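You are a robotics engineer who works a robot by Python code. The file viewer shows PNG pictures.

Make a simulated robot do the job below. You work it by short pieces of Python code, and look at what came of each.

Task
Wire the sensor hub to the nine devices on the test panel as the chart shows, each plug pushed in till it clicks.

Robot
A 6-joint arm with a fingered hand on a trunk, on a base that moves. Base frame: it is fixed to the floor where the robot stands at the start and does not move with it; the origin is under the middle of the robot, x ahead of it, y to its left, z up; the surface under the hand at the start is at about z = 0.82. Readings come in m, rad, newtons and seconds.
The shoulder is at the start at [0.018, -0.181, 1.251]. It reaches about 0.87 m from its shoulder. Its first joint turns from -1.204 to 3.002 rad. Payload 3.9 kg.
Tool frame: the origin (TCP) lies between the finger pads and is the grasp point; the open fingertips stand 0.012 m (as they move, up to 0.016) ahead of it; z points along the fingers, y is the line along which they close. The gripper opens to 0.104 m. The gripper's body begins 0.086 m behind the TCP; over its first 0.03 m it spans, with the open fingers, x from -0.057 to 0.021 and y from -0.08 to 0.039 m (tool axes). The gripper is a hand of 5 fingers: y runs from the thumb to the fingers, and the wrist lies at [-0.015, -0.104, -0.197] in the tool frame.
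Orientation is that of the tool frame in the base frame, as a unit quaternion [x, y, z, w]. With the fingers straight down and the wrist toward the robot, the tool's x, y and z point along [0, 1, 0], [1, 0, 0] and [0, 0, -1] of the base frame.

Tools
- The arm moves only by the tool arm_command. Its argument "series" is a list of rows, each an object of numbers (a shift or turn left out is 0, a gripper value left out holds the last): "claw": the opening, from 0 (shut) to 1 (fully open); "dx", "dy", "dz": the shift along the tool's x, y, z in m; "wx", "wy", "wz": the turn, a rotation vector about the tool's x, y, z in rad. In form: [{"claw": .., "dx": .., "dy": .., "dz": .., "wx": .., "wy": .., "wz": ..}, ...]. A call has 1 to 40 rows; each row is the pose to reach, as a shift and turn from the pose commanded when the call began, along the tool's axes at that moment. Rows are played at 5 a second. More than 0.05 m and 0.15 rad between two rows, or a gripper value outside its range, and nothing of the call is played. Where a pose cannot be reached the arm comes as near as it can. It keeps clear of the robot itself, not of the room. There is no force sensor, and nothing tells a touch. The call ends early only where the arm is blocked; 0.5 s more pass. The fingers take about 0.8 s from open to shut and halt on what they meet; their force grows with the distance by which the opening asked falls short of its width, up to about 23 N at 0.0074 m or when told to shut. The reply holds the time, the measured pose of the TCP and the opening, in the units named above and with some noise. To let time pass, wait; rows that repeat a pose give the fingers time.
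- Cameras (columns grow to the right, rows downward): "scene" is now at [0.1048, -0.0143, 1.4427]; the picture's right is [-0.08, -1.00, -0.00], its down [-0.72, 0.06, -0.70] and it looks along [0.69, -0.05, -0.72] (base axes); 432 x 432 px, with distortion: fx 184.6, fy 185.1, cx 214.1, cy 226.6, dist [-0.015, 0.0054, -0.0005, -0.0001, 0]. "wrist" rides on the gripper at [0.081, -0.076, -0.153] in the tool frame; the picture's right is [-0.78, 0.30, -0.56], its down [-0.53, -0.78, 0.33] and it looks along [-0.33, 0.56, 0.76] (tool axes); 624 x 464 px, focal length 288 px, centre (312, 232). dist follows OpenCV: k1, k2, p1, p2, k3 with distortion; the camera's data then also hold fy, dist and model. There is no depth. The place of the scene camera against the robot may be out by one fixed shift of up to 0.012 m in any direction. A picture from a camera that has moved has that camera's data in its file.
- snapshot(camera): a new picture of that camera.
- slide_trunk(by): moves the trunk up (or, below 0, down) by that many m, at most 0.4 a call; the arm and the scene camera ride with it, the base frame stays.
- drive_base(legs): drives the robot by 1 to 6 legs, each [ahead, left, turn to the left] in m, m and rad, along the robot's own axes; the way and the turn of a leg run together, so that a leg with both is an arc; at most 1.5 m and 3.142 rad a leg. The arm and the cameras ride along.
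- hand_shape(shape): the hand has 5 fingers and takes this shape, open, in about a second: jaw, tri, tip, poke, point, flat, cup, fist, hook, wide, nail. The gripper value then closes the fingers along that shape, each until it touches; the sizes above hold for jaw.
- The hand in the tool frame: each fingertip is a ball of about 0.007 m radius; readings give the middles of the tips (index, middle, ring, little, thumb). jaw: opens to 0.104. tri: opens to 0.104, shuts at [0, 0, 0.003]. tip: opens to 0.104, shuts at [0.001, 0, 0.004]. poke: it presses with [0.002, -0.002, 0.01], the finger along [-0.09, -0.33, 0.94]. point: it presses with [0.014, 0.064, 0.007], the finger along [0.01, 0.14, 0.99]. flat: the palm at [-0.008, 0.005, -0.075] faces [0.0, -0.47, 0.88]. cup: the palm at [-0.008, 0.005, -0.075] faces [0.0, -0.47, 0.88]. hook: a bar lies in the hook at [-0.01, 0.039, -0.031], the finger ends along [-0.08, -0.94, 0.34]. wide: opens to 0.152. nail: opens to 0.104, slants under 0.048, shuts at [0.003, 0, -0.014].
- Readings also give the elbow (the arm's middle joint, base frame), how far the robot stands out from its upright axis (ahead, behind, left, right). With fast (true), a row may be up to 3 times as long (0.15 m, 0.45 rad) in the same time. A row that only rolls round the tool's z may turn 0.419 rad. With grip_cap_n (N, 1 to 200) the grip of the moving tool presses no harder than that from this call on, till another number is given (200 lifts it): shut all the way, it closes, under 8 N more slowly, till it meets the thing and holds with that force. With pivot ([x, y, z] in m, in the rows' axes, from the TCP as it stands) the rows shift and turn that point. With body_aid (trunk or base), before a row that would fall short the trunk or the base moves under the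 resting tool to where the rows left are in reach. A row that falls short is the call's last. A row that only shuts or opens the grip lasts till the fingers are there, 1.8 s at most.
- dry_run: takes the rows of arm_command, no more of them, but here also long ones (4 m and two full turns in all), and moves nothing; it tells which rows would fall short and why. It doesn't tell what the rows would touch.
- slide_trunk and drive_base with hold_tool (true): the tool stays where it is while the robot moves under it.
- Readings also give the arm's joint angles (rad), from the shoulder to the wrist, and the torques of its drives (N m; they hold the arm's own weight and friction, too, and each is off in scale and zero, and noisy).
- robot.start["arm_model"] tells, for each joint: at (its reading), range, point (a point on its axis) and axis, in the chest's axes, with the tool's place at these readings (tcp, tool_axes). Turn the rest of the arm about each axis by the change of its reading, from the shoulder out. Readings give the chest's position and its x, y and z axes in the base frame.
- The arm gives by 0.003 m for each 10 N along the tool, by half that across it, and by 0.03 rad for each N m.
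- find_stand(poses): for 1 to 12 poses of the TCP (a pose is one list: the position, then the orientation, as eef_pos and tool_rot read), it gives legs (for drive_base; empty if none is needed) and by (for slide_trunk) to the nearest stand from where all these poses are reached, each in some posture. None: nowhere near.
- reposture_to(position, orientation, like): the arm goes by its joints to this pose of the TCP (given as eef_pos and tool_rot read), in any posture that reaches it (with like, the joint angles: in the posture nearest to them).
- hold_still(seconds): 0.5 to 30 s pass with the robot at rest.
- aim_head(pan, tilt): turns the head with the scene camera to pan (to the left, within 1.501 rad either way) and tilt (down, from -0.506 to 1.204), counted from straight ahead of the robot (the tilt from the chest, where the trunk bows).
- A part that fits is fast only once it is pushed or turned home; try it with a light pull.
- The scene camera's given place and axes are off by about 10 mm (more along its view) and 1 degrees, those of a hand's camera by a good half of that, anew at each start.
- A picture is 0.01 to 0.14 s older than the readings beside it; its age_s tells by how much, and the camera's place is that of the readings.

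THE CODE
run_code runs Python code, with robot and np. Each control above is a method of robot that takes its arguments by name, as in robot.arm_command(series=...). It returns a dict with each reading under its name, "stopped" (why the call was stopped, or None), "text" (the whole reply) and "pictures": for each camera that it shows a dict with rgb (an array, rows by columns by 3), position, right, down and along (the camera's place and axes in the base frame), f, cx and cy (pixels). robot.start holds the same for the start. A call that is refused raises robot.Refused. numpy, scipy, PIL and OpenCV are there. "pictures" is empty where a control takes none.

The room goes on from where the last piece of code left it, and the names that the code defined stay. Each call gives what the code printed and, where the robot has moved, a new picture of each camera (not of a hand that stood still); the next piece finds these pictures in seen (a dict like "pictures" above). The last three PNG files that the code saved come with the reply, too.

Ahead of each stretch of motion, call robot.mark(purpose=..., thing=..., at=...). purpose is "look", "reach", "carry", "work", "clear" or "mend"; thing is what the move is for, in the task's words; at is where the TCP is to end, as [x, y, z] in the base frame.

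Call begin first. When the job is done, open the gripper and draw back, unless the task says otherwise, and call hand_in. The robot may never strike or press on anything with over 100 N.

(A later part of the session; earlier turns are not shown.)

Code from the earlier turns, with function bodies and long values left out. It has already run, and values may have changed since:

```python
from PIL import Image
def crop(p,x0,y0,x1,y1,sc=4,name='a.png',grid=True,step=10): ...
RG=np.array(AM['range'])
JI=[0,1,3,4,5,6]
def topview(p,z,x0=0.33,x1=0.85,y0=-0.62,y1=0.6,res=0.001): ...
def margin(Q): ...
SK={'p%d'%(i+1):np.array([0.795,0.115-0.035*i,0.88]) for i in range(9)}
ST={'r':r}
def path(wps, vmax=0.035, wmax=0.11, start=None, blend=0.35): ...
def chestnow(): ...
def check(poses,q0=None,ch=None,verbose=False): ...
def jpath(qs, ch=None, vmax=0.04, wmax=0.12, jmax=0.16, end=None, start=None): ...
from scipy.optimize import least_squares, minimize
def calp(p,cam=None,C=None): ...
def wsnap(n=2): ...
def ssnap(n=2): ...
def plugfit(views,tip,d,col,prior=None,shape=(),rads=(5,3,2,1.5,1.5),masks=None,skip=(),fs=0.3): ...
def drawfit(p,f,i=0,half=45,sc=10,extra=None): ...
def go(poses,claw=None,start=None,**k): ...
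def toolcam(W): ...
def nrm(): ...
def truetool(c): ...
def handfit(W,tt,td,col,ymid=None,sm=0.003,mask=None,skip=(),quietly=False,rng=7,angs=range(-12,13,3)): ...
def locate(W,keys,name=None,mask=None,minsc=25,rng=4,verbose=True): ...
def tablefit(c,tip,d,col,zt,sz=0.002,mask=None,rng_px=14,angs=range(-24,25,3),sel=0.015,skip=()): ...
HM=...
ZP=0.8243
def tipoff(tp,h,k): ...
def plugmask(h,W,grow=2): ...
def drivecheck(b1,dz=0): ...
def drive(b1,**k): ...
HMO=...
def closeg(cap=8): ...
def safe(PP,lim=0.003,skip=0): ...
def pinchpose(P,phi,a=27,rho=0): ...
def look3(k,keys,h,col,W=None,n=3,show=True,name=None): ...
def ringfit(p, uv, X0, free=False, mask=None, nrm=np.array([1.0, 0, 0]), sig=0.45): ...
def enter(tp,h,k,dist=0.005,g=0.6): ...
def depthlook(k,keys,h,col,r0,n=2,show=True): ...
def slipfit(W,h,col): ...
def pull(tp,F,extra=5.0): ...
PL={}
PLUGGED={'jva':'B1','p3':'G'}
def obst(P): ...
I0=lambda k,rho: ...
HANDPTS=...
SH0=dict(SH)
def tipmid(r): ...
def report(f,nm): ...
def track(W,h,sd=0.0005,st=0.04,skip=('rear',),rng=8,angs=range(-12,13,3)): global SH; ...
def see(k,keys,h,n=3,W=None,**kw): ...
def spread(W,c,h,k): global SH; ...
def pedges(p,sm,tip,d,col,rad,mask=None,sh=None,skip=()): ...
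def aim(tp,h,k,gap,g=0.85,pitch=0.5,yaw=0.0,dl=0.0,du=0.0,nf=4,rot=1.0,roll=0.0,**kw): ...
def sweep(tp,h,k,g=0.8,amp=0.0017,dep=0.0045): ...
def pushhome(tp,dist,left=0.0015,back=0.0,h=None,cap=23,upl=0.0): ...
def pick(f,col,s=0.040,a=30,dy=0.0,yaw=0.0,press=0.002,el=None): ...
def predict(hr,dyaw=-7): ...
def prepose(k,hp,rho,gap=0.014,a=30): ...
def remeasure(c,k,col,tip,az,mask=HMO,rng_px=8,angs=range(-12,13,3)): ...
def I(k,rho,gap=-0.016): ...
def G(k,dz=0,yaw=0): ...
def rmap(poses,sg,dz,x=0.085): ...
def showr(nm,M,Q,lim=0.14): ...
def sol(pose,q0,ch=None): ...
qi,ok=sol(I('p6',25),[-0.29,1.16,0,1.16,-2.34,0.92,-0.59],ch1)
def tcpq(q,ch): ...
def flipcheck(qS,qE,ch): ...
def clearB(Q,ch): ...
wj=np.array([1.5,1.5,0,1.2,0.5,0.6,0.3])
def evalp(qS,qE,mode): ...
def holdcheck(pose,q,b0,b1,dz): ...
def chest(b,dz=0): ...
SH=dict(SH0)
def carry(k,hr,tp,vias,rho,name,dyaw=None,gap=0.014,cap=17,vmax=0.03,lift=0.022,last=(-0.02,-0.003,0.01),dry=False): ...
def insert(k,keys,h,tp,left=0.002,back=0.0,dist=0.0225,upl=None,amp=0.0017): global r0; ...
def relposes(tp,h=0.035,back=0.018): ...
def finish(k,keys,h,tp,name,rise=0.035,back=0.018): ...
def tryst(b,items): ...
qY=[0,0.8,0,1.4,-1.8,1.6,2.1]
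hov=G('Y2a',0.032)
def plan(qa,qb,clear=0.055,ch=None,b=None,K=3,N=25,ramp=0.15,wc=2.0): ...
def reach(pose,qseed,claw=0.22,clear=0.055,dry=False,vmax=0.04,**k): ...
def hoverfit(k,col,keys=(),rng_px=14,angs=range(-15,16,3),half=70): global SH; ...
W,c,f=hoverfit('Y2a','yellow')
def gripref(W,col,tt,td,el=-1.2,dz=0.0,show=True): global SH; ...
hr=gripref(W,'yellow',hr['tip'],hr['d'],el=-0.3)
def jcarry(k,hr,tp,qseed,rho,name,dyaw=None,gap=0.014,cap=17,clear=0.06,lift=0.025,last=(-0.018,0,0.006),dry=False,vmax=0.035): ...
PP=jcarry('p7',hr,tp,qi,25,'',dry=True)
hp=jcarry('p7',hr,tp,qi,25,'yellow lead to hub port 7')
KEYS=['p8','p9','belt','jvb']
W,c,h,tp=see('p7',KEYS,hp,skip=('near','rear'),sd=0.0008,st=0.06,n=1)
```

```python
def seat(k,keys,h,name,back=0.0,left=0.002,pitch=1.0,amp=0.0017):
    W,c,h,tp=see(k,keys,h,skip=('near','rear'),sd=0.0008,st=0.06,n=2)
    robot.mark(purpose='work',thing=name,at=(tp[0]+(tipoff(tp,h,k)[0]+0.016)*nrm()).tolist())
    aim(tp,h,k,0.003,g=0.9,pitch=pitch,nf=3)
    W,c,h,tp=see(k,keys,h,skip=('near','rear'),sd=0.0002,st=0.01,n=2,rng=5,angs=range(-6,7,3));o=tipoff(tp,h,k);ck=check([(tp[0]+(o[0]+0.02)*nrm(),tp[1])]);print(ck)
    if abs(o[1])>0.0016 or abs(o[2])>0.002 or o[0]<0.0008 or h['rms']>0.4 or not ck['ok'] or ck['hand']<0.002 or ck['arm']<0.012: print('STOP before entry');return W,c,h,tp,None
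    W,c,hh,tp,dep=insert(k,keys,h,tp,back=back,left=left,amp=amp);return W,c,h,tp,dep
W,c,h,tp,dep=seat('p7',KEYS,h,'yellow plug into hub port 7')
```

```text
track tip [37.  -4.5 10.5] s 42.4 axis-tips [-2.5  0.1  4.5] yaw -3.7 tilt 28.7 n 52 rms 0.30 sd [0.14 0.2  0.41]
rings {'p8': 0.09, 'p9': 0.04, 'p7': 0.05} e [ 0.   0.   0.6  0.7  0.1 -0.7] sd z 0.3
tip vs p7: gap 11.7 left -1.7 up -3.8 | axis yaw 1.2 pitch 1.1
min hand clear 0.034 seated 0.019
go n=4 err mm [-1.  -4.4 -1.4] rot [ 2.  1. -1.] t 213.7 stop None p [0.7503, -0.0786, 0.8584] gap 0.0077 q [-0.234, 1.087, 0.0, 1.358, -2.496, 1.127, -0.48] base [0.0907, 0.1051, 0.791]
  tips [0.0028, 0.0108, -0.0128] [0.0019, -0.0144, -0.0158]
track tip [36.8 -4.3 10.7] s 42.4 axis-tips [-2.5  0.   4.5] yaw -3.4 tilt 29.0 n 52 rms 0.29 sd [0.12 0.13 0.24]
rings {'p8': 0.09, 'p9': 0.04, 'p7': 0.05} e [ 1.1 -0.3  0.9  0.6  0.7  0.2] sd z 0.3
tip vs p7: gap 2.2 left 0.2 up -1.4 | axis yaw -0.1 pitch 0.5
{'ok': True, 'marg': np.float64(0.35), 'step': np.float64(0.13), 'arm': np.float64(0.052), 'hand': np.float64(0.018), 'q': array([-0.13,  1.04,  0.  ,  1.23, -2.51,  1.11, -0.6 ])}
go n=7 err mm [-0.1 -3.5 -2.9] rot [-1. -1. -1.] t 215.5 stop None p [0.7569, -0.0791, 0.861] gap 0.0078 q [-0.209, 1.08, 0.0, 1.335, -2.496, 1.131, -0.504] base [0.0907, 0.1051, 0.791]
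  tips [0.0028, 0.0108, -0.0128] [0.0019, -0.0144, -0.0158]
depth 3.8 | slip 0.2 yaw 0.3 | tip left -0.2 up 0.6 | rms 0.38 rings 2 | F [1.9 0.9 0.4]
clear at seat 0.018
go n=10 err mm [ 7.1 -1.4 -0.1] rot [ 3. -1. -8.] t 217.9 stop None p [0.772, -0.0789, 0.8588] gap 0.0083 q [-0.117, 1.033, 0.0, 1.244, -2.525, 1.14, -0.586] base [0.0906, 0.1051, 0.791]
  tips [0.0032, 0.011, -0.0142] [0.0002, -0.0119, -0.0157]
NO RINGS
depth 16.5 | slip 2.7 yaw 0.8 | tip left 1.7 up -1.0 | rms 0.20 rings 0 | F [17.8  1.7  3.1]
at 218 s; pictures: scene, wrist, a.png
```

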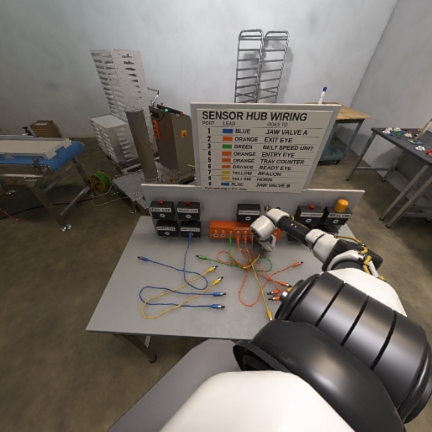

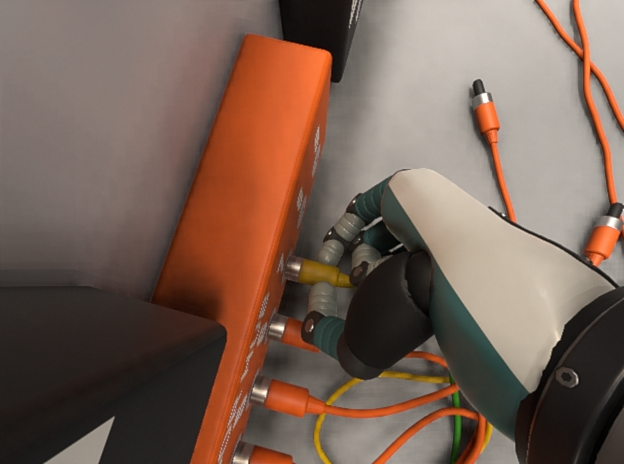

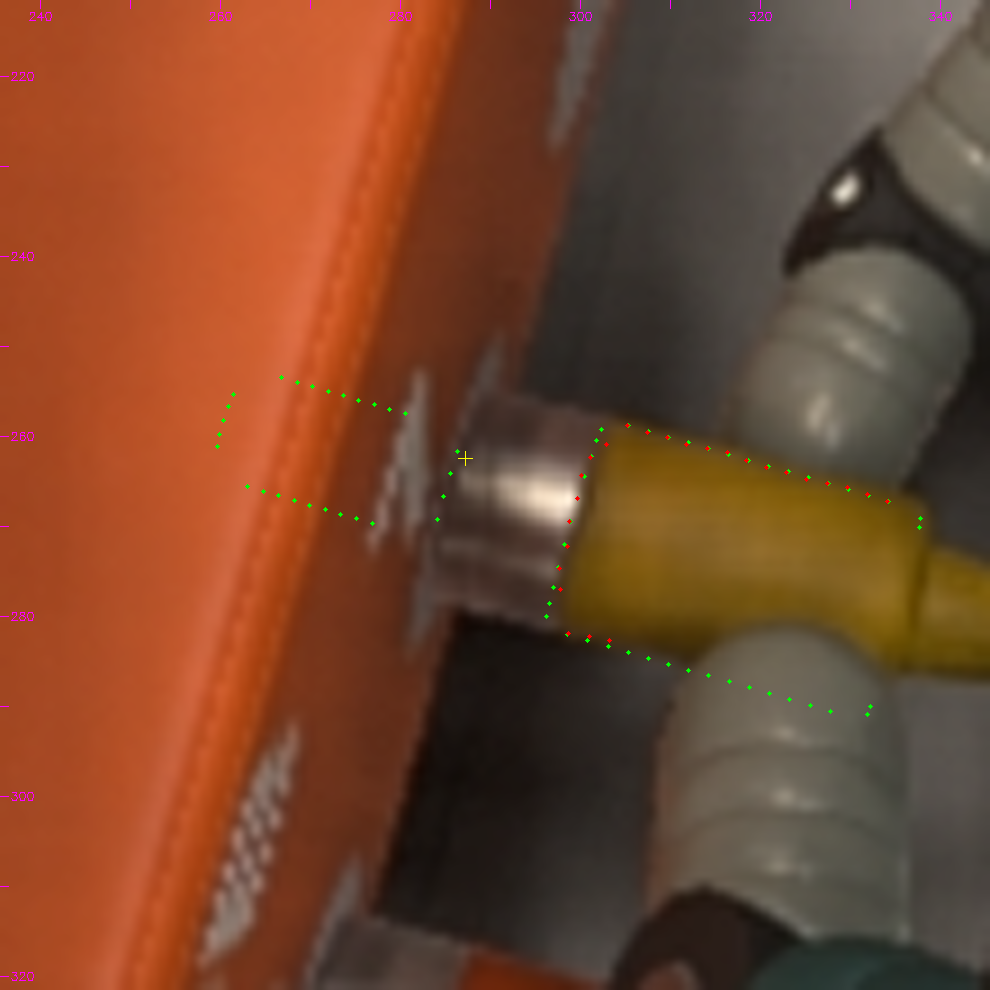

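```python
W,c,tp=finish('p7',KEYS,h,tp,'Y2',0.033,0.015)
qY1=[-0.2,1.0,0,1.0,-2.5,1.6,0.0]
for y_ in(0.44,0.48,0.52,0.56):
    for hd in(45,50): q=tryst([0.088,y_,np.radians(hd)],[(G('Y1a',0.07),qY1),(G('Y1b'),qY1),(G('B2a'),qY1),(G('B2a',0.06),qY1),(G('Y1a'),qY1)])
for y_ in(0.18,0.14,0.10,0.06):
    for hd in(45,50): q=tryst([0.088,y_,np.radians(hd)],[(I('p8',25),qi),(I('p8',25,0.04),qi),(I('p9',25),qi),(I('p9',25,0.04),qi)])
S=ssnap(3);Image.fromarray(topview(calp(S),0.822,0.34,0.82,-0.5,0.28,0.0006)).save('b.png')
```

```text
go n=3 err mm [-10.4  -2.1  -0.2] rot [-2. -2.  7.] t 218.8 stop None p [0.7689, -0.0783, 0.8576] gap 0.0072 q [-0.161, 1.056, 0.0, 1.29, -2.517, 1.133, -0.548] base [0.0911, 0.1051, 0.791]
NO RINGS
depth 15.6 | slip 0.5 yaw 3.4 | tip left -0.4 up -1.1 | rms 0.41 rings 0 | F [-4.6  1.6  4.3]
go n=5 err mm [ 2.1 -2.5 -3. ] rot [ 4. -0. -3.] t 220.3 stop None p [0.7501, -0.092, 0.8906] gap 0.0233 q [-0.346, 1.237, 0.0, 1.422, -2.365, 1.093, -0.4] base [0.0907, 0.1051, 0.791]
HELD, released
rings {'p8': 0.01, 'p9': 0.01, 'jvb': 0.01} e [ 1.2 -1.   0.2  0.4  0.4 -0.8]
[0.088 0.44 ] 45 ok m0.07 q2 1.03 cl0.063 | ok m0.26 q2 0.94 cl0.110 | ok m0.21 q2 0.95 cl0.109 | ok m0.24 q2 1.16 cl0.103 | ok m0.11 q2 0.84 cl0.063
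[0.088 0.44 ] 50 ok m0.20 q2 1.15 cl0.057 | ok m0.36 q2 1.02 cl0.110 | ok m0.33 q2 1.01 cl0.107 | ok m0.35 q2 1.29 cl0.102 | ok m0.25 q2 0.93 cl0.058
[0.088 0.48 ] 45 ok m0.19 q2 1.11 cl0.064 | ok m0.34 q2 1.01 cl0.110 | ok m0.30 q2 1.00 cl0.110 | ok m0.37 q2 1.24 cl0.106 | ok m0.19 q2 0.91 cl0.064
[0.088 0.48 ] 50 ok m0.35 q2 1.24 cl0.057 | ok m0.49 q2 1.08 cl0.110 | ok m0.41 q2 1.05 cl0.110 | ok m0.17 q2 1.38 cl0.106 | ok m0.34 q2 0.99 cl0.059
[0.088 0.52 ] 45 ok m0.31 q2 1.19 cl0.064 | ok m0.42 q2 1.07 cl0.110 | ok m0.37 q2 1.04 cl0.110 | ok m0.36 q2 1.30 cl0.110 | ok m0.26 q2 0.96 cl0.065
[0.088 0.52 ] 50 ok m0.46 q2 1.32 cl0.059 | ok m0.42 q2 1.12 cl0.110 | ok m0.49 q2 1.08 cl0.110 | NO m0.00 q2 1.44 cl0.108 | ok m0.44 q2 1.03 cl0.061
[0.088 0.56 ] 45 ok m0.44 q2 1.26 cl0.066 | ok m0.48 q2 1.11 cl0.110 | ok m0.44 q2 1.06 cl0.110 | ok m0.26 q2 1.33 cl0.115 | ok m0.31 q2 1.00 cl0.067
[0.088 0.56 ] 50 ok m0.31 q2 1.39 cl0.061 | ok m0.35 q2 1.15 cl0.110 | ok m0.47 q2 1.08 cl0.110 | NO m0.00 q2 1.51 cl0.077 | ok m0.49 q2 1.06 cl0.064
[0.088 0.18 ] 45 ok m0.48 q2 1.20 cl0.078 | ok m0.34 q2 1.40 cl0.105 | ok m0.39 q2 1.22 cl0.073 | ok m0.19 q2 1.46 cl0.111
[0.088 0.18 ] 50 ok m0.32 q2 1.32 cl0.074 | NO m0.14 q2 1.48 cl0.092 | ok m0.23 q2 1.32 cl0.071 | NO m0.09 q2 1.46 cl0.079
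[0.088 0.14 ] 45 ok m0.55 q2 1.16 cl0.076 | ok m0.51 q2 1.31 cl0.104 | ok m0.49 q2 1.20 cl0.070 | ok m0.36 q2 1.39 cl0.110
[0.088 0.14 ] 50 ok m0.45 q2 1.28 cl0.069 | ok m0.15 q2 1.56 cl0.089 | ok m0.33 q2 1.32 cl0.067 | NO m0.00 q2 1.69 cl0.077
[0.088 0.1  ] 45 ok m0.43 q2 1.09 cl0.074 | ok m0.46 q2 1.21 cl0.105 | ok m0.54 q2 1.15 cl0.068 | ok m0.53 q2 1.30 cl0.110
[0.088 0.1  ] 50 ok m0.58 q2 1.22 cl0.066 | ok m0.41 q2 1.39 cl0.094 | ok m0.46 q2 1.28 cl0.066 | ok m0.19 q2 1.53 cl0.105
[0.088 0.06 ] 45 ok m0.32 q2 1.01 cl0.073 | ok m0.35 q2 1.11 cl0.107 | ok m0.42 q2 1.08 cl0.068 | ok m0.45 q2 1.20 cl0.110
[0.088 0.06 ] 50 ok m0.47 q2 1.14 cl0.066 | ok m0.47 q2 1.26 cl0.097 | ok m0.57 q2 1.21 cl0.066 | ok m0.43 q2 1.38 cl0.110
at 220 s; pictures: scene, wrist, a.png, b.png
```

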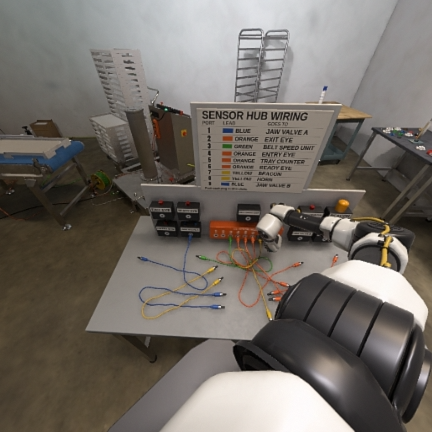

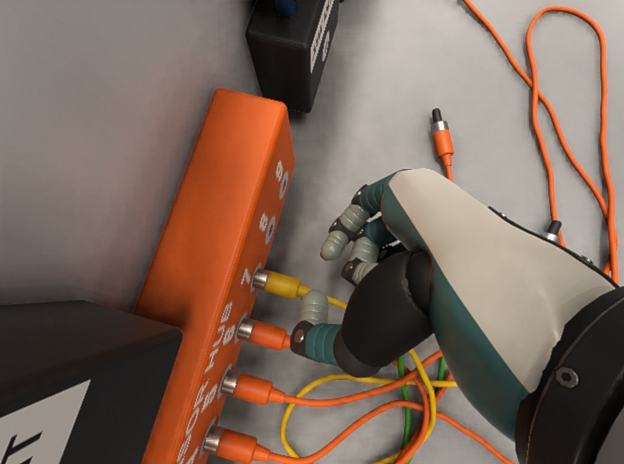

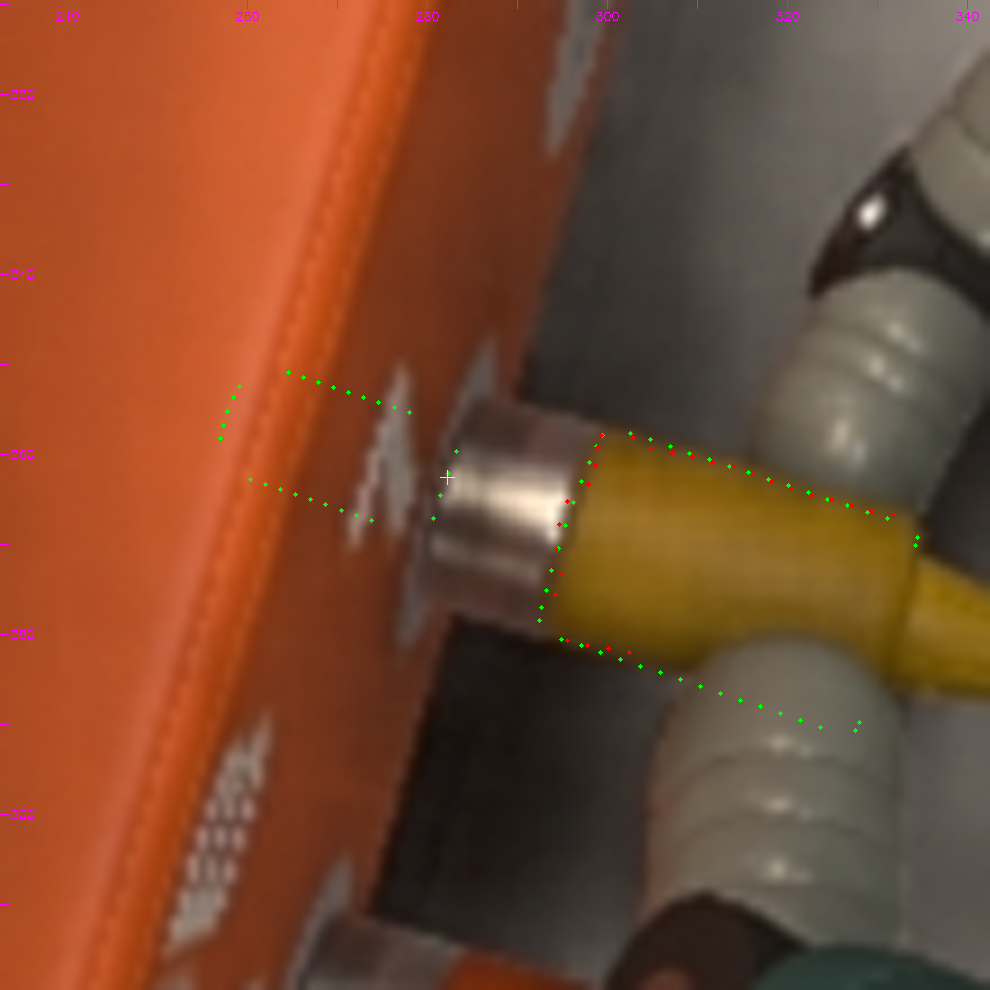

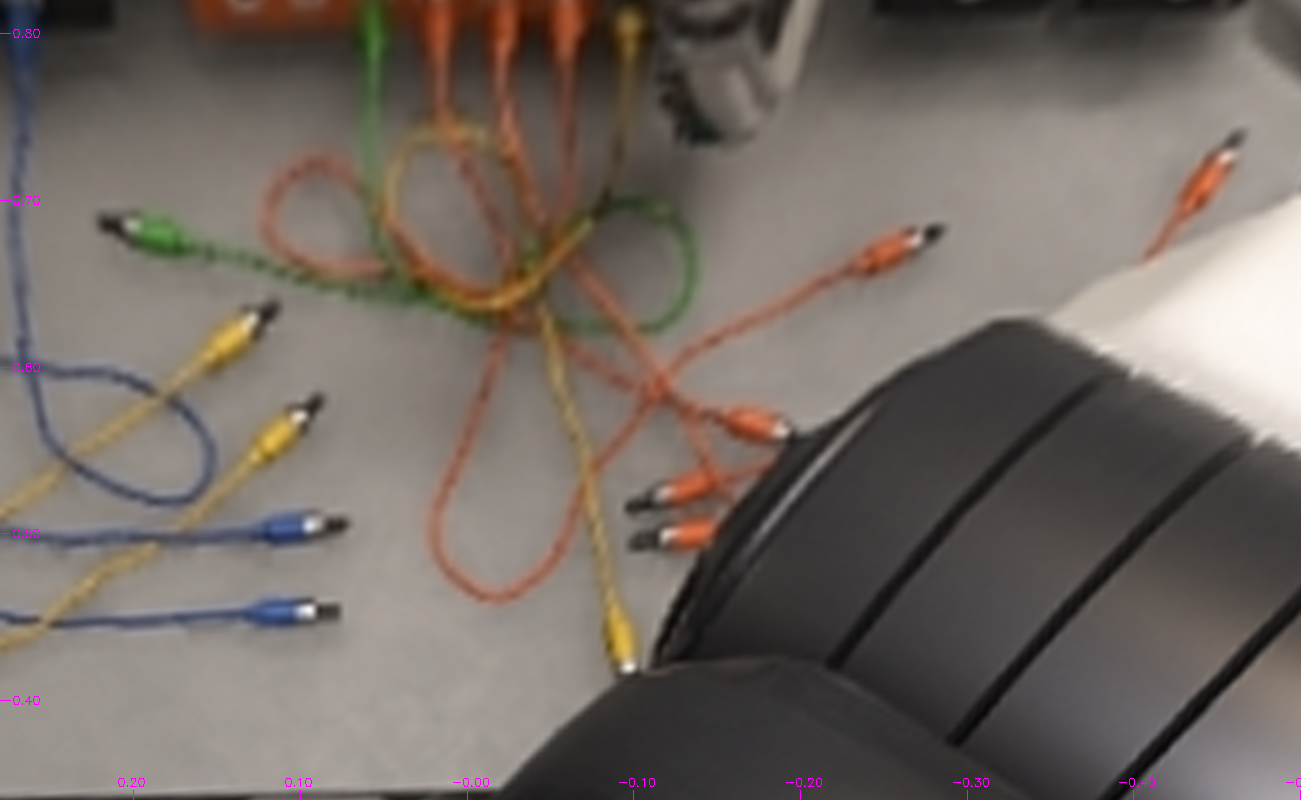

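```python
def travel(pose,qseed,b1,up=0.045,claw=0.22,clear=0.055,**k):
    # arm takes the posture for the new stand, a little higher; the base then brings the hand there
    ch=chest(b1,0.1);qe,ok=sol((pose[0]+[0,0,up],pose[1]),qseed,ch);assert ok and margin(qe)>0.08,qe
    pn=tcpq(qe,chestnow());print('via',pn[0].round(3),qe.round(2));reach(pn,qe,claw=claw,clear=clear,**k);drive(np.array(b1))
hov=G('Y1a',0.032);b1=[0.088,0.455,np.radians(50)]
robot.mark(purpose='reach',thing='second yellow lead',at=hov[0].tolist())
travel(hov,qY1,b1)
W=wsnap(2);c=locate(W,[x for x in SK if x not in PLUGGED],mask=HMO);tp=truetool(c)
PP=path([hov],vmax=0.02,start=tp);safe(PP);go(PP,start=tp)
W,c,f=hoverfit('Y1a','yellow')
```

```text
via [ 0.591 -0.247  0.891] [-0.47  1.22  0.    1.33 -2.2   1.74  0.28]
plan: short 0.000 len 0.23 z 0.877..0.893
10 {'ok': True, 'marg': np.float64(0.26), 'step': np.float64(0.08), 'arm': np.float64(0.082), 'hand': np.float64(0.055), 'q': array([-0.47,  1.22,  0.  ,  1.33, -2.2 ,  1.74,  0.28])}
go n=10 err mm [ 0.7 -2.3 -0.2] rot [-4. -2. -0.] t 222.8 stop None p [0.5908, -0.2446, 0.891] gap 0.0227 q [-0.489, 1.236, 0.0, 1.367, -2.182, 1.74, 0.309] base [0.0907, 0.1051, 0.791]
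drive clear [0.062 0.083] max base x 0.093 tcp ends [0.613 0.148 0.895]
t 225.6 stop None p [0.6098, 0.1446, 0.8916] gap 0.0227 q [-0.489, 1.237, 0.0, 1.367, -2.18, 1.74, 0.307] base [0.0827, 0.4547, 0.879]
NO RINGS
{'ok': True, 'marg': np.float64(0.24), 'step': np.float64(0.09), 'arm': np.float64(0.056), 'hand': np.float64(0.035), 'q': array([-0.3 ,  1.04,  0.  ,  1.19, -2.43,  1.76,  0.17])}
go n=4 err mm [-0.4 -0.8 -0.3] rot [-2. -0.  1.] t 226.7 stop None p [0.6155, 0.1448, 0.847] gap 0.0227 q [-0.312, 1.049, 0.0, 1.222, -2.424, 1.778, 0.192] base [0.0827, 0.4546, 0.879]
NO RINGS
plug [0.6383 0.1155 0.8238] z30 0.8243 [-52.6  -1.1] n 49 rms 0.19 sc 2219 | in tool mid [-12.9  -1.4  17.7] [ 0.853 -0.057  0.518]
at 227 s; pictures: scene, wrist, a.png
```

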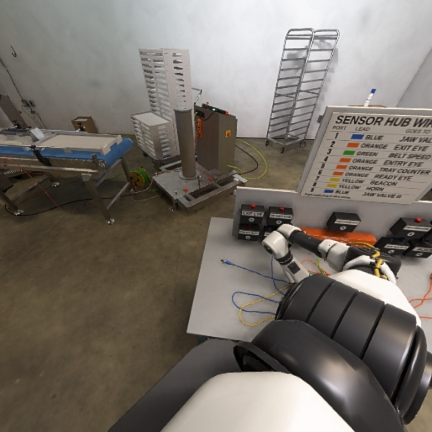

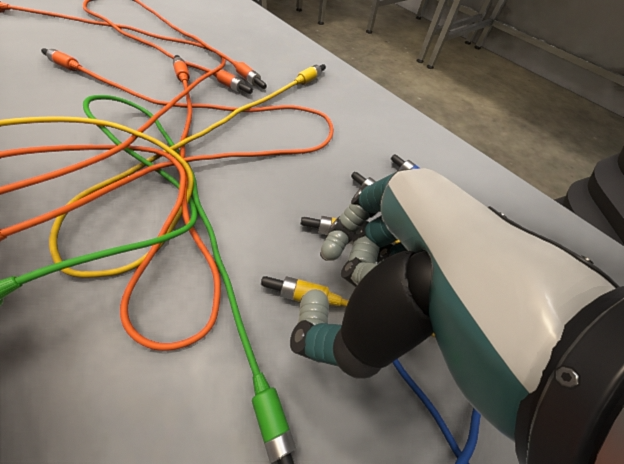

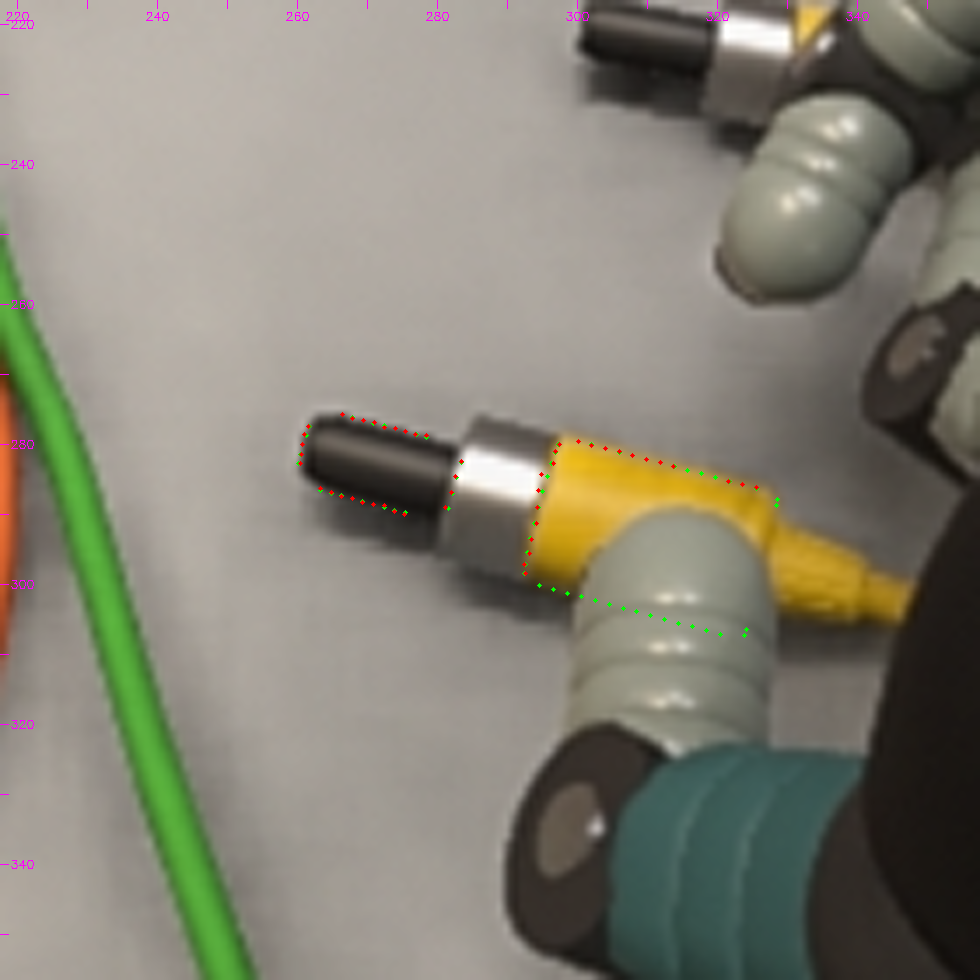

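```python
hr,tp=pick(f,'yellow',a=29,yaw=2)
b1=np.array([0.088,0.115,np.radians(46)]);ch=chest(b1,0.1)
for P_,az,rho in[([0.63,-0.15,0.91],-35,5),([0.64,-0.15,0.905],-30,10),([0.65,-0.15,0.91],-30,10),([0.66,-0.14,0.91],-20,15)]:
    q,ok=sol(pinchpose(P_,az,29,rho),qY1,ch);print(P_,ok,q.round(2),round(margin(q),2),tcpq(q,chestnow())[0].round(3))
```

```text
go n=6 err mm [ 0.3 -0.8 -3.5] rot [3. 8. 4.] t 228.2 stop None p [0.6144, 0.1441, 0.8161] gap 0.0227 q [-0.288, 0.972, 0.0, 1.178, -2.539, 1.709, 0.091] base [0.0827, 0.4546, 0.879]
  tips [0.0016, 0.0187, -0.0143] [0.0025, -0.0192, -0.0151] tq [2.2, 13.48, -0.59, 1.46, 0.44, 0.37, -0.03]
  F [-0.   0.2 -3.4]
closed gap 0.0083 [0.0034, 0.0109, -0.013] [0.0035, -0.0139, -0.015]
in hand tip [36.3 -2.3  7.8] mid [  3.1  -2.5 -10.5] yaw 0.4 tilt 28.8 n 52 rms 0.18 sd 0.69
ref tip [36.2 -2.1  8.1] s 39.4 axis-tips [-1.4 -1.   2.5] yaw 0.6 tilt 29.9 n 52 rms 0.15 sd [0.12 0.18 0.34]
  shape {'s1': 16.48, 's2': 25.22, 'rb': 7.22, 'rp': 3.9}
[0.63, -0.15, 0.91] True [-0.4   1.19  0.    1.58 -2.44  1.72  0.11] 0.28 [0.644 0.224 0.899]
[0.64, -0.15, 0.905] True [-0.51  1.28  0.    1.6  -2.37  1.53  0.14] 0.48 [0.655 0.226 0.894]
[0.65, -0.15, 0.91] True [-0.48  1.28  0.    1.58 -2.37  1.53  0.11] 0.48 [0.665 0.226 0.899]
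[0.66, -0.14, 0.91] True [-0.68  1.46  0.    1.63 -2.29  1.24  0.16] 0.48 [0.674 0.239 0.899]
at 230 s; pictures: scene, wrist, a.png
```

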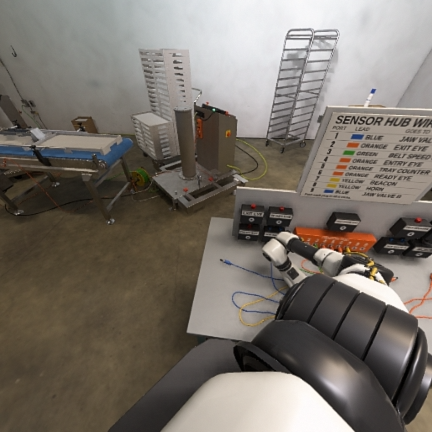

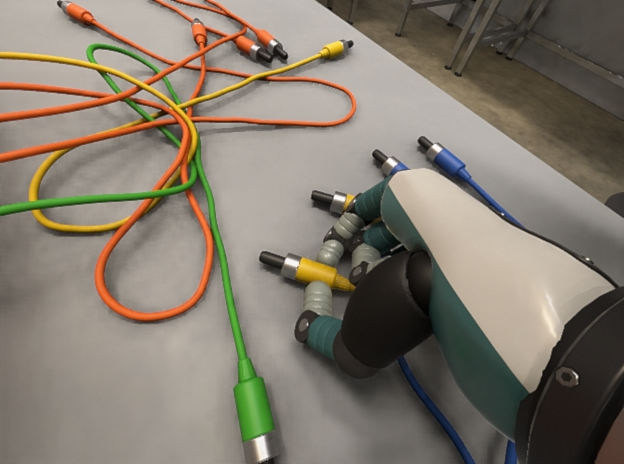

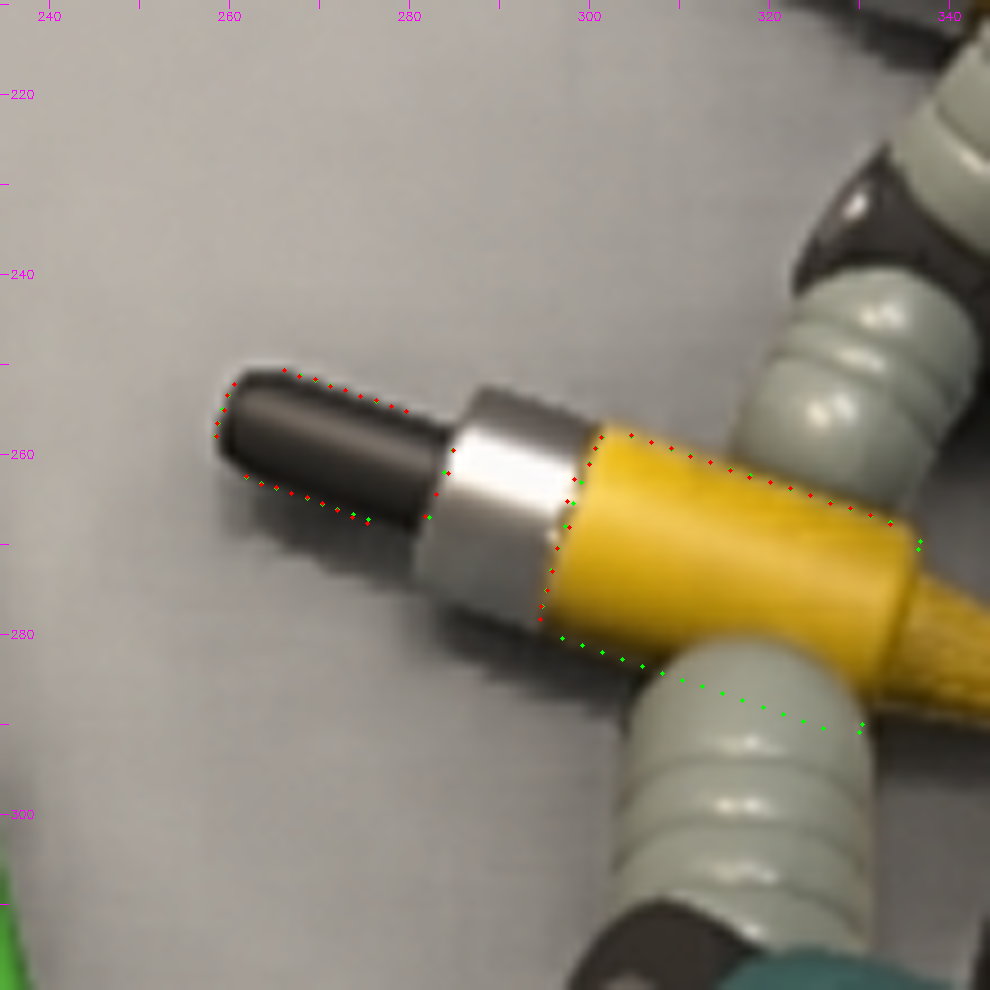

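```python
def liftto(pose,tp,name,at,cap=17,lift=0.022):
    PP=path([(tp[0]+[0,0,lift],tp[1]),pose],vmax=0.03,start=tp);safe(PP,skip=1);robot.mark(purpose='carry',thing=name,at=list(map(float,at)))
    r=go(PP,claw=0.0,start=tp,grip_cap_n=cap);return r
liftto(pinchpose([0.635,0.185,0.905],-35,29,6),tp,'yellow lead to hub port 8',I('p8',25,0.014)[0])
drive(np.array([0.088,0.13,np.radians(45.5)]))
W=wsnap(2);h=track(W,predict(hr,-3),skip=('near','rear'),sd=0.0008,st=0.06);Image.fromarray(drawfit(h['cW'],h,0,55,9)).save('a.png')
S=ssnap(3);Image.fromarray(topview(calp(S),0.822,0.34,0.82,-0.3,0.58,0.0007)).save('b.png')
```

```text
{'ok': True, 'marg': np.float64(0.32), 'step': np.float64(0.14), 'arm': np.float64(0.072), 'hand': np.float64(0.04), 'q': array([-0.59,  1.33,  0.  ,  1.54, -2.26,  1.54,  0.23])}
go n=5 err mm [-0.2 -4.3 -0.7] rot [ 1.  1. -1.] t 232.0 stop None p [0.6375, 0.1865, 0.8958] gap 0.007 q [-0.581, 1.332, 0.0, 1.559, -2.253, 1.56, 0.243] base [0.0827, 0.4546, 0.879]
drive clear [0.098 0.085] max base x 0.089 tcp ends [ 0.615 -0.184  0.898]
t 235.4 stop None p [0.616, -0.1955, 0.8958] gap 0.0076 q [-0.578, 1.332, 0.0, 1.557, -2.253, 1.564, 0.241] base [0.0827, 0.1225, 0.787]
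track tip [36.4 -6.5  7.6] s 39.5 axis-tips [-1.8 -1.4  3.1] yaw -4.9 tilt 27.5 n 52 rms 0.23 sd [0.15 0.19 0.39]
at 235 s; pictures: scene, wrist, a.png, b.png
```

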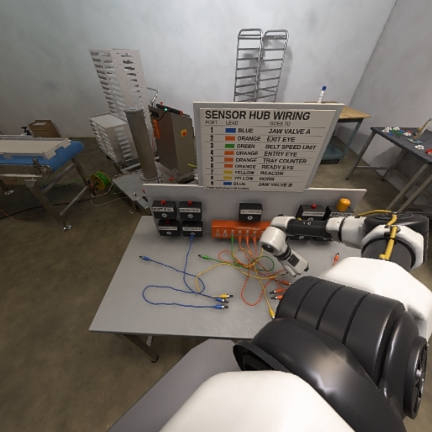

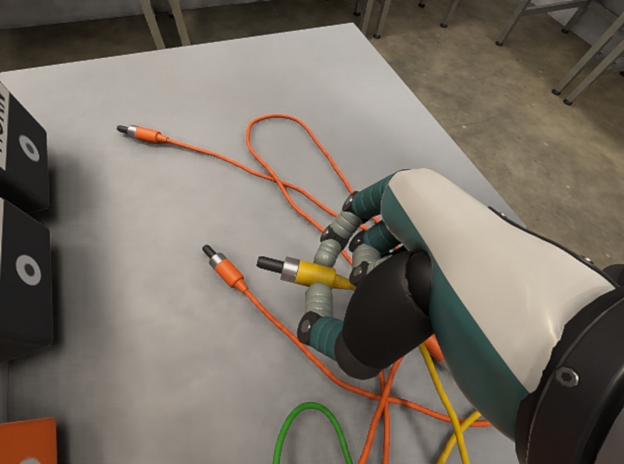

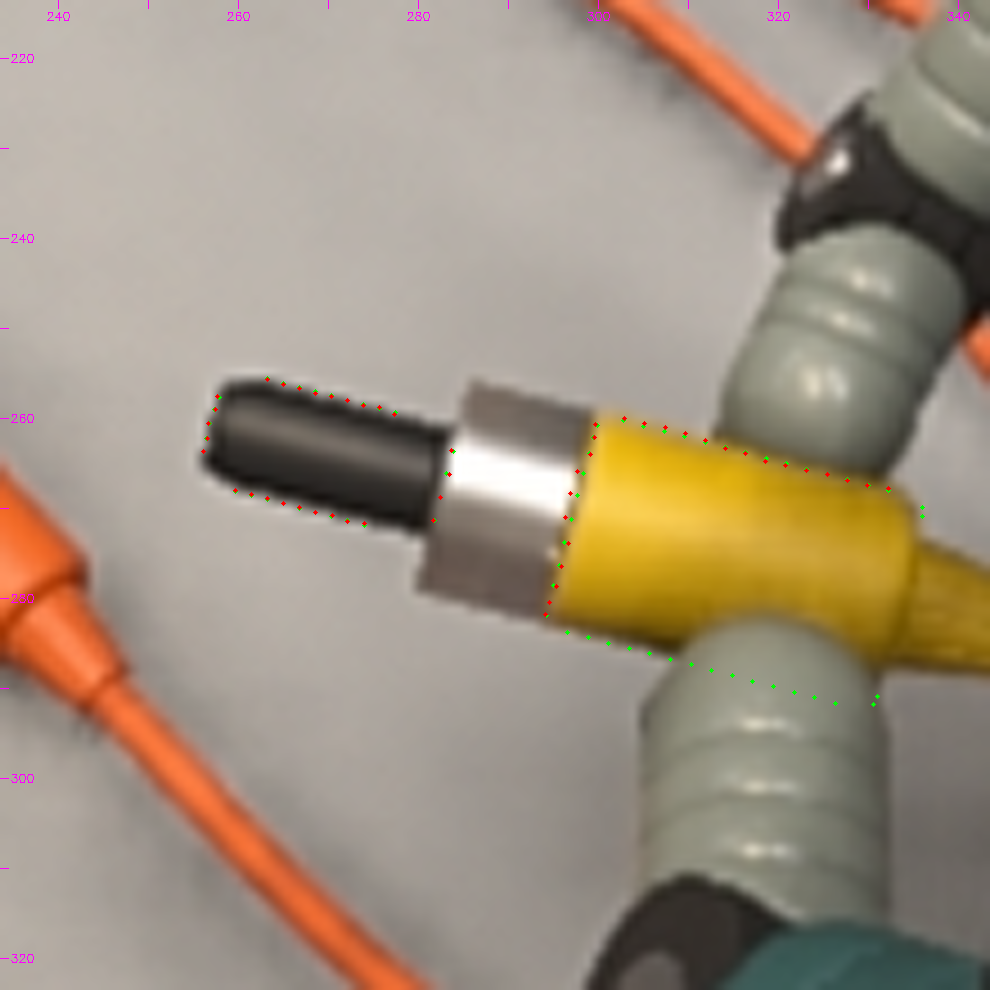

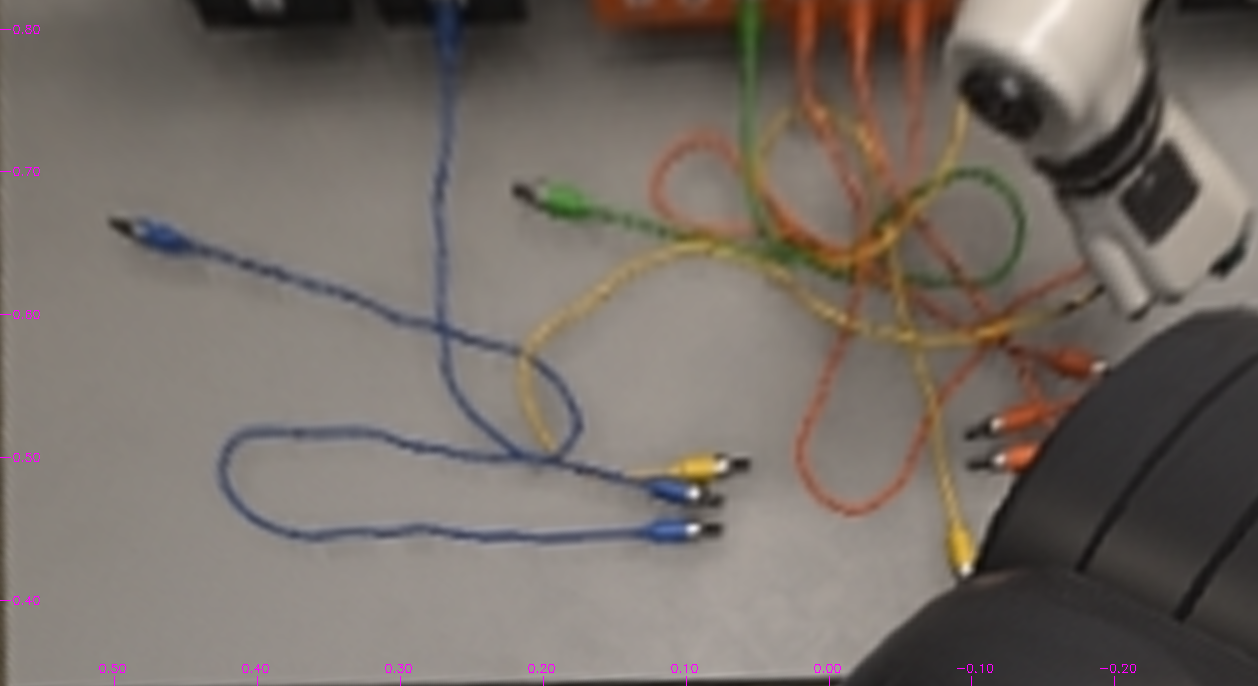

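```python
tp=truetool(calp(W))
hp=jcarry('p8',h,tp,qi,25,'yellow lead to hub port 8',dyaw=np.degrees(np.arcsin(h['d'][1])),lift=0,clear=0.05)
KEYS=['p9','jvb']
W,c,h,tp=see('p8',KEYS,hp,skip=('near','rear'),sd=0.0008,st=0.06,n=1)
```

```text
plan: short 0.000 len 0.14 z 0.862..0.900
8 {'ok': True, 'marg': np.float64(0.54), 'step': np.float64(0.21), 'arm': np.float64(0.086), 'hand': np.float64(0.036), 'q': array([-0.35,  1.18,  0.  ,  1.25, -2.32,  0.98, -0.55])}
go n=8 err mm [-1.1 -1.6 -2.3] rot [-3. -1. -2.] t 237.7 stop None p [0.7422, -0.1181, 0.8585] gap 0.0076 q [-0.367, 1.194, 0.0, 1.281, -2.316, 0.991, -0.524] base [0.0828, 0.1226, 0.787]
[0.0033, 0.0098, -0.0138] [0.0019, -0.0144, -0.0143]
track tip [36.8 -4.5  6.8] s 39.9 axis-tips [-1.9 -0.7  3.9] yaw -2.2 tilt 25.1 n 52 rms 0.25 sd [0.14 0.19 0.38]
rings {'p9': 0.02, 'jvb': 0.01, 'p8': 0.01} e [-0.  -0.   1.4 -1.  -0.1 -0. ] sd z 0.4
tip vs p8: gap 12.0 left -4.7 up -0.1 | axis yaw -3.6 pitch 1.5
at 238 s; pictures: scene, wrist, a.png
```

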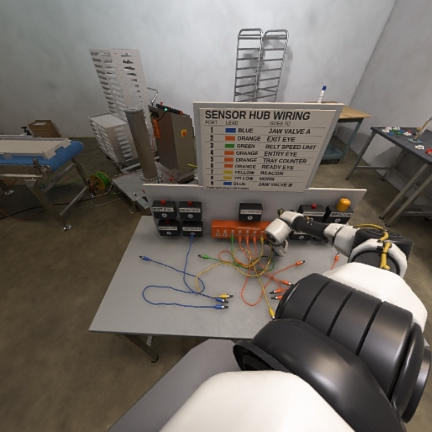

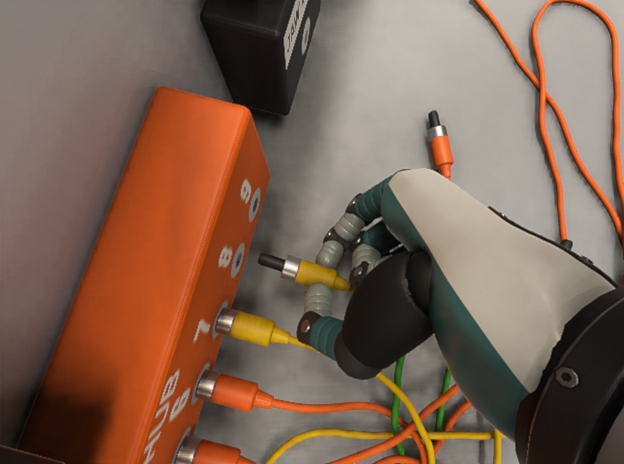

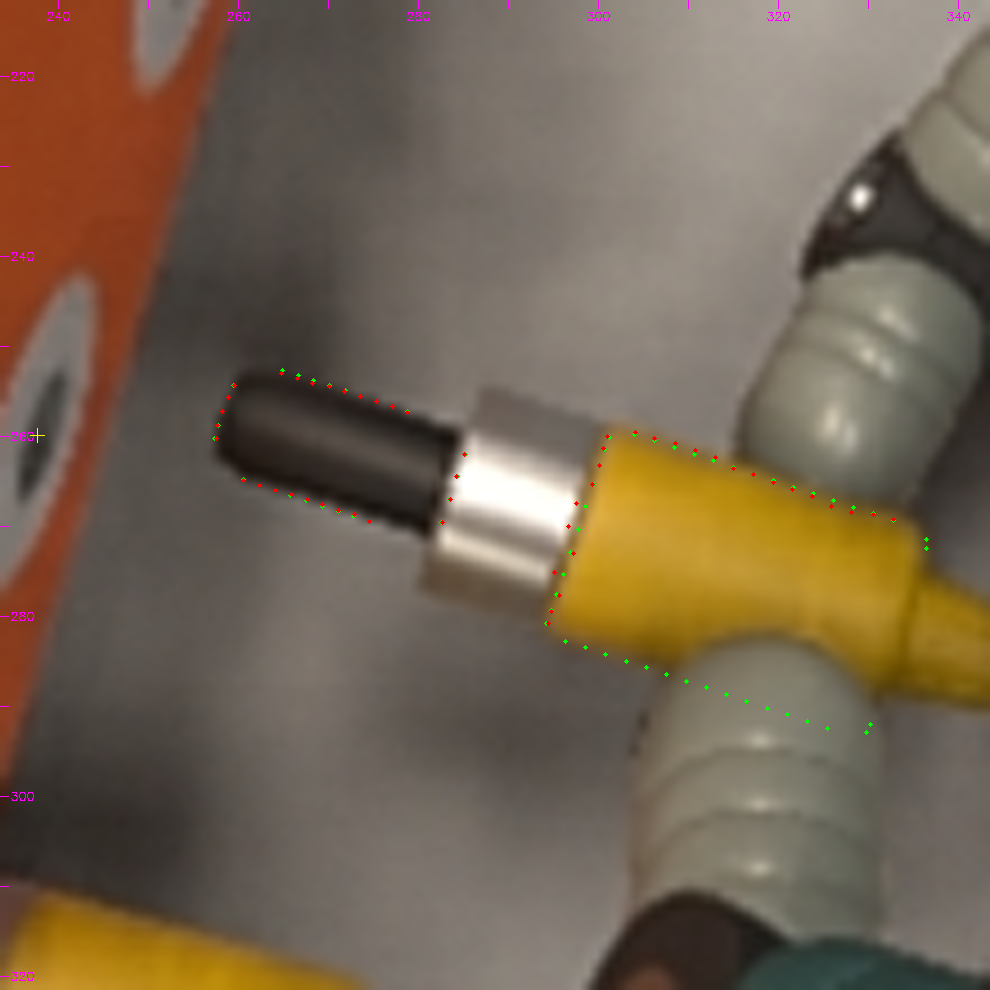

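```python
W,c,h,tp,dep=seat('p8',KEYS,h,'yellow plug into hub port 8',pitch=1.5)
```

```text
track tip [36.9 -4.5  6.7] s 39.9 axis-tips [-1.9 -0.6  4.1] yaw -2.3 tilt 24.6 n 51 rms 0.27 sd [0.15 0.19 0.38]
rings {'p9': 0.01, 'jvb': 0.01, 'p8': 0.0} e [-0.   0.   1.4 -0.6 -0.   0.1] sd z 0.4
tip vs p8: gap 12.1 left -4.8 up -0.1 | axis yaw -3.7 pitch 2.0
min hand clear 0.036 seated 0.02
go n=4 err mm [-0.7 -3.  -2.1] rot [-4.  2. -1.] t 239.2 stop None p [0.7519, -0.1168, 0.8581] gap 0.0076 q [-0.335, 1.182, 0.0, 1.234, -2.293, 0.967, -0.644] base [0.0828, 0.1226, 0.787]
  tips [0.0033, 0.0098, -0.0138] [0.0019, -0.0144, -0.0143]
track tip [37.1 -4.6  6.4] s 39.9 axis-tips [-1.9 -0.7  4.1] yaw -2.3 tilt 24.2 n 43 rms 0.31 sd [0.12 0.14 0.25]
rings {'p9': 0.05, 'jvb': 0.01, 'p8': 0.04} e [ 1.5 -1.1  0.3  1.7  1.  -0.1] sd z 0.4
tip vs p8: gap 2.5 left -1.0 up -0.0 | axis yaw -0.1 pitch 1.8
{'ok': True, 'marg': np.float64(0.54), 'step': np.float64(0.15), 'arm': np.float64(0.067), 'hand': np.float64(0.02), 'q': array([-0.19,  1.11,  0.  ,  1.09, -2.32,  0.98, -0.8 ])}
go n=7 err mm [ 3.5 -1.1 -1.4] rot [ 4. -0. -3.] t 241.1 stop None p [0.7551, -0.1182, 0.8574] gap 0.0079 q [-0.304, 1.168, 0.0, 1.211, -2.302, 0.979, -0.67] base [0.0827, 0.1225, 0.787]
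  tips [0.008, 0.0096, -0.0135] [-0.0001, -0.0128, -0.0152]
NO RINGS
depth 0.8 | slip 1.1 yaw -10.6 | tip left 7.5 up 3.4 | rms 0.44 rings 0 | F [4.3 0.9 1. ]
NOT IN
at 241 s; pictures: scene, wrist, a.png
```

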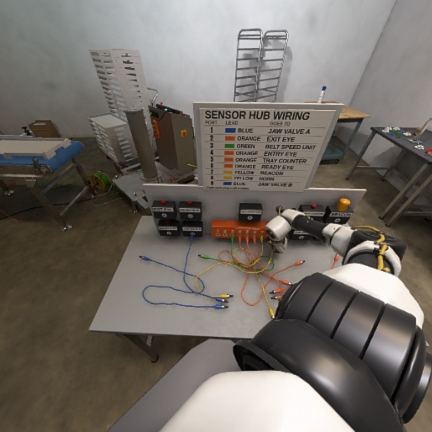

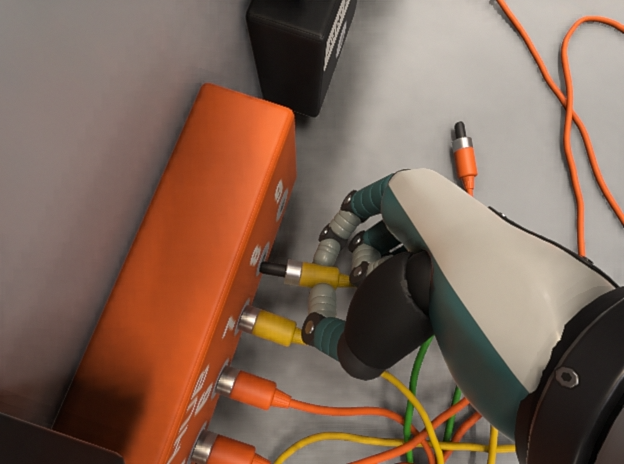

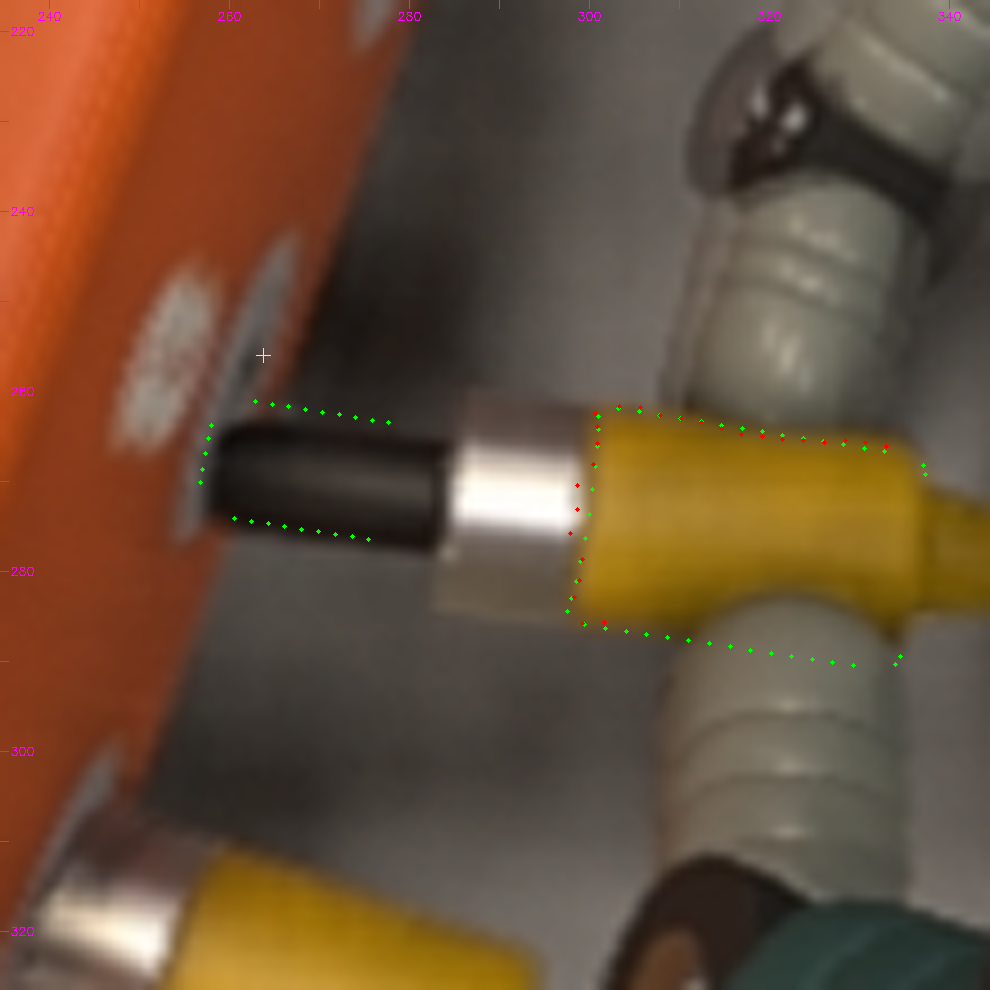

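```python
ims=[crop(x,225,190,385,340,4,None) for x in W['all']]
X=wsnap(1);X2=wsnap(1);ims+=[crop(X,225,190,385,340,4,None),crop(X2,225,190,385,340,4,None)]
Image.fromarray(np.vstack([np.hstack(ims[:2]),np.hstack(ims[2:])])).save('a.png')
```

```text
at 241 s; pictures: a.png
```

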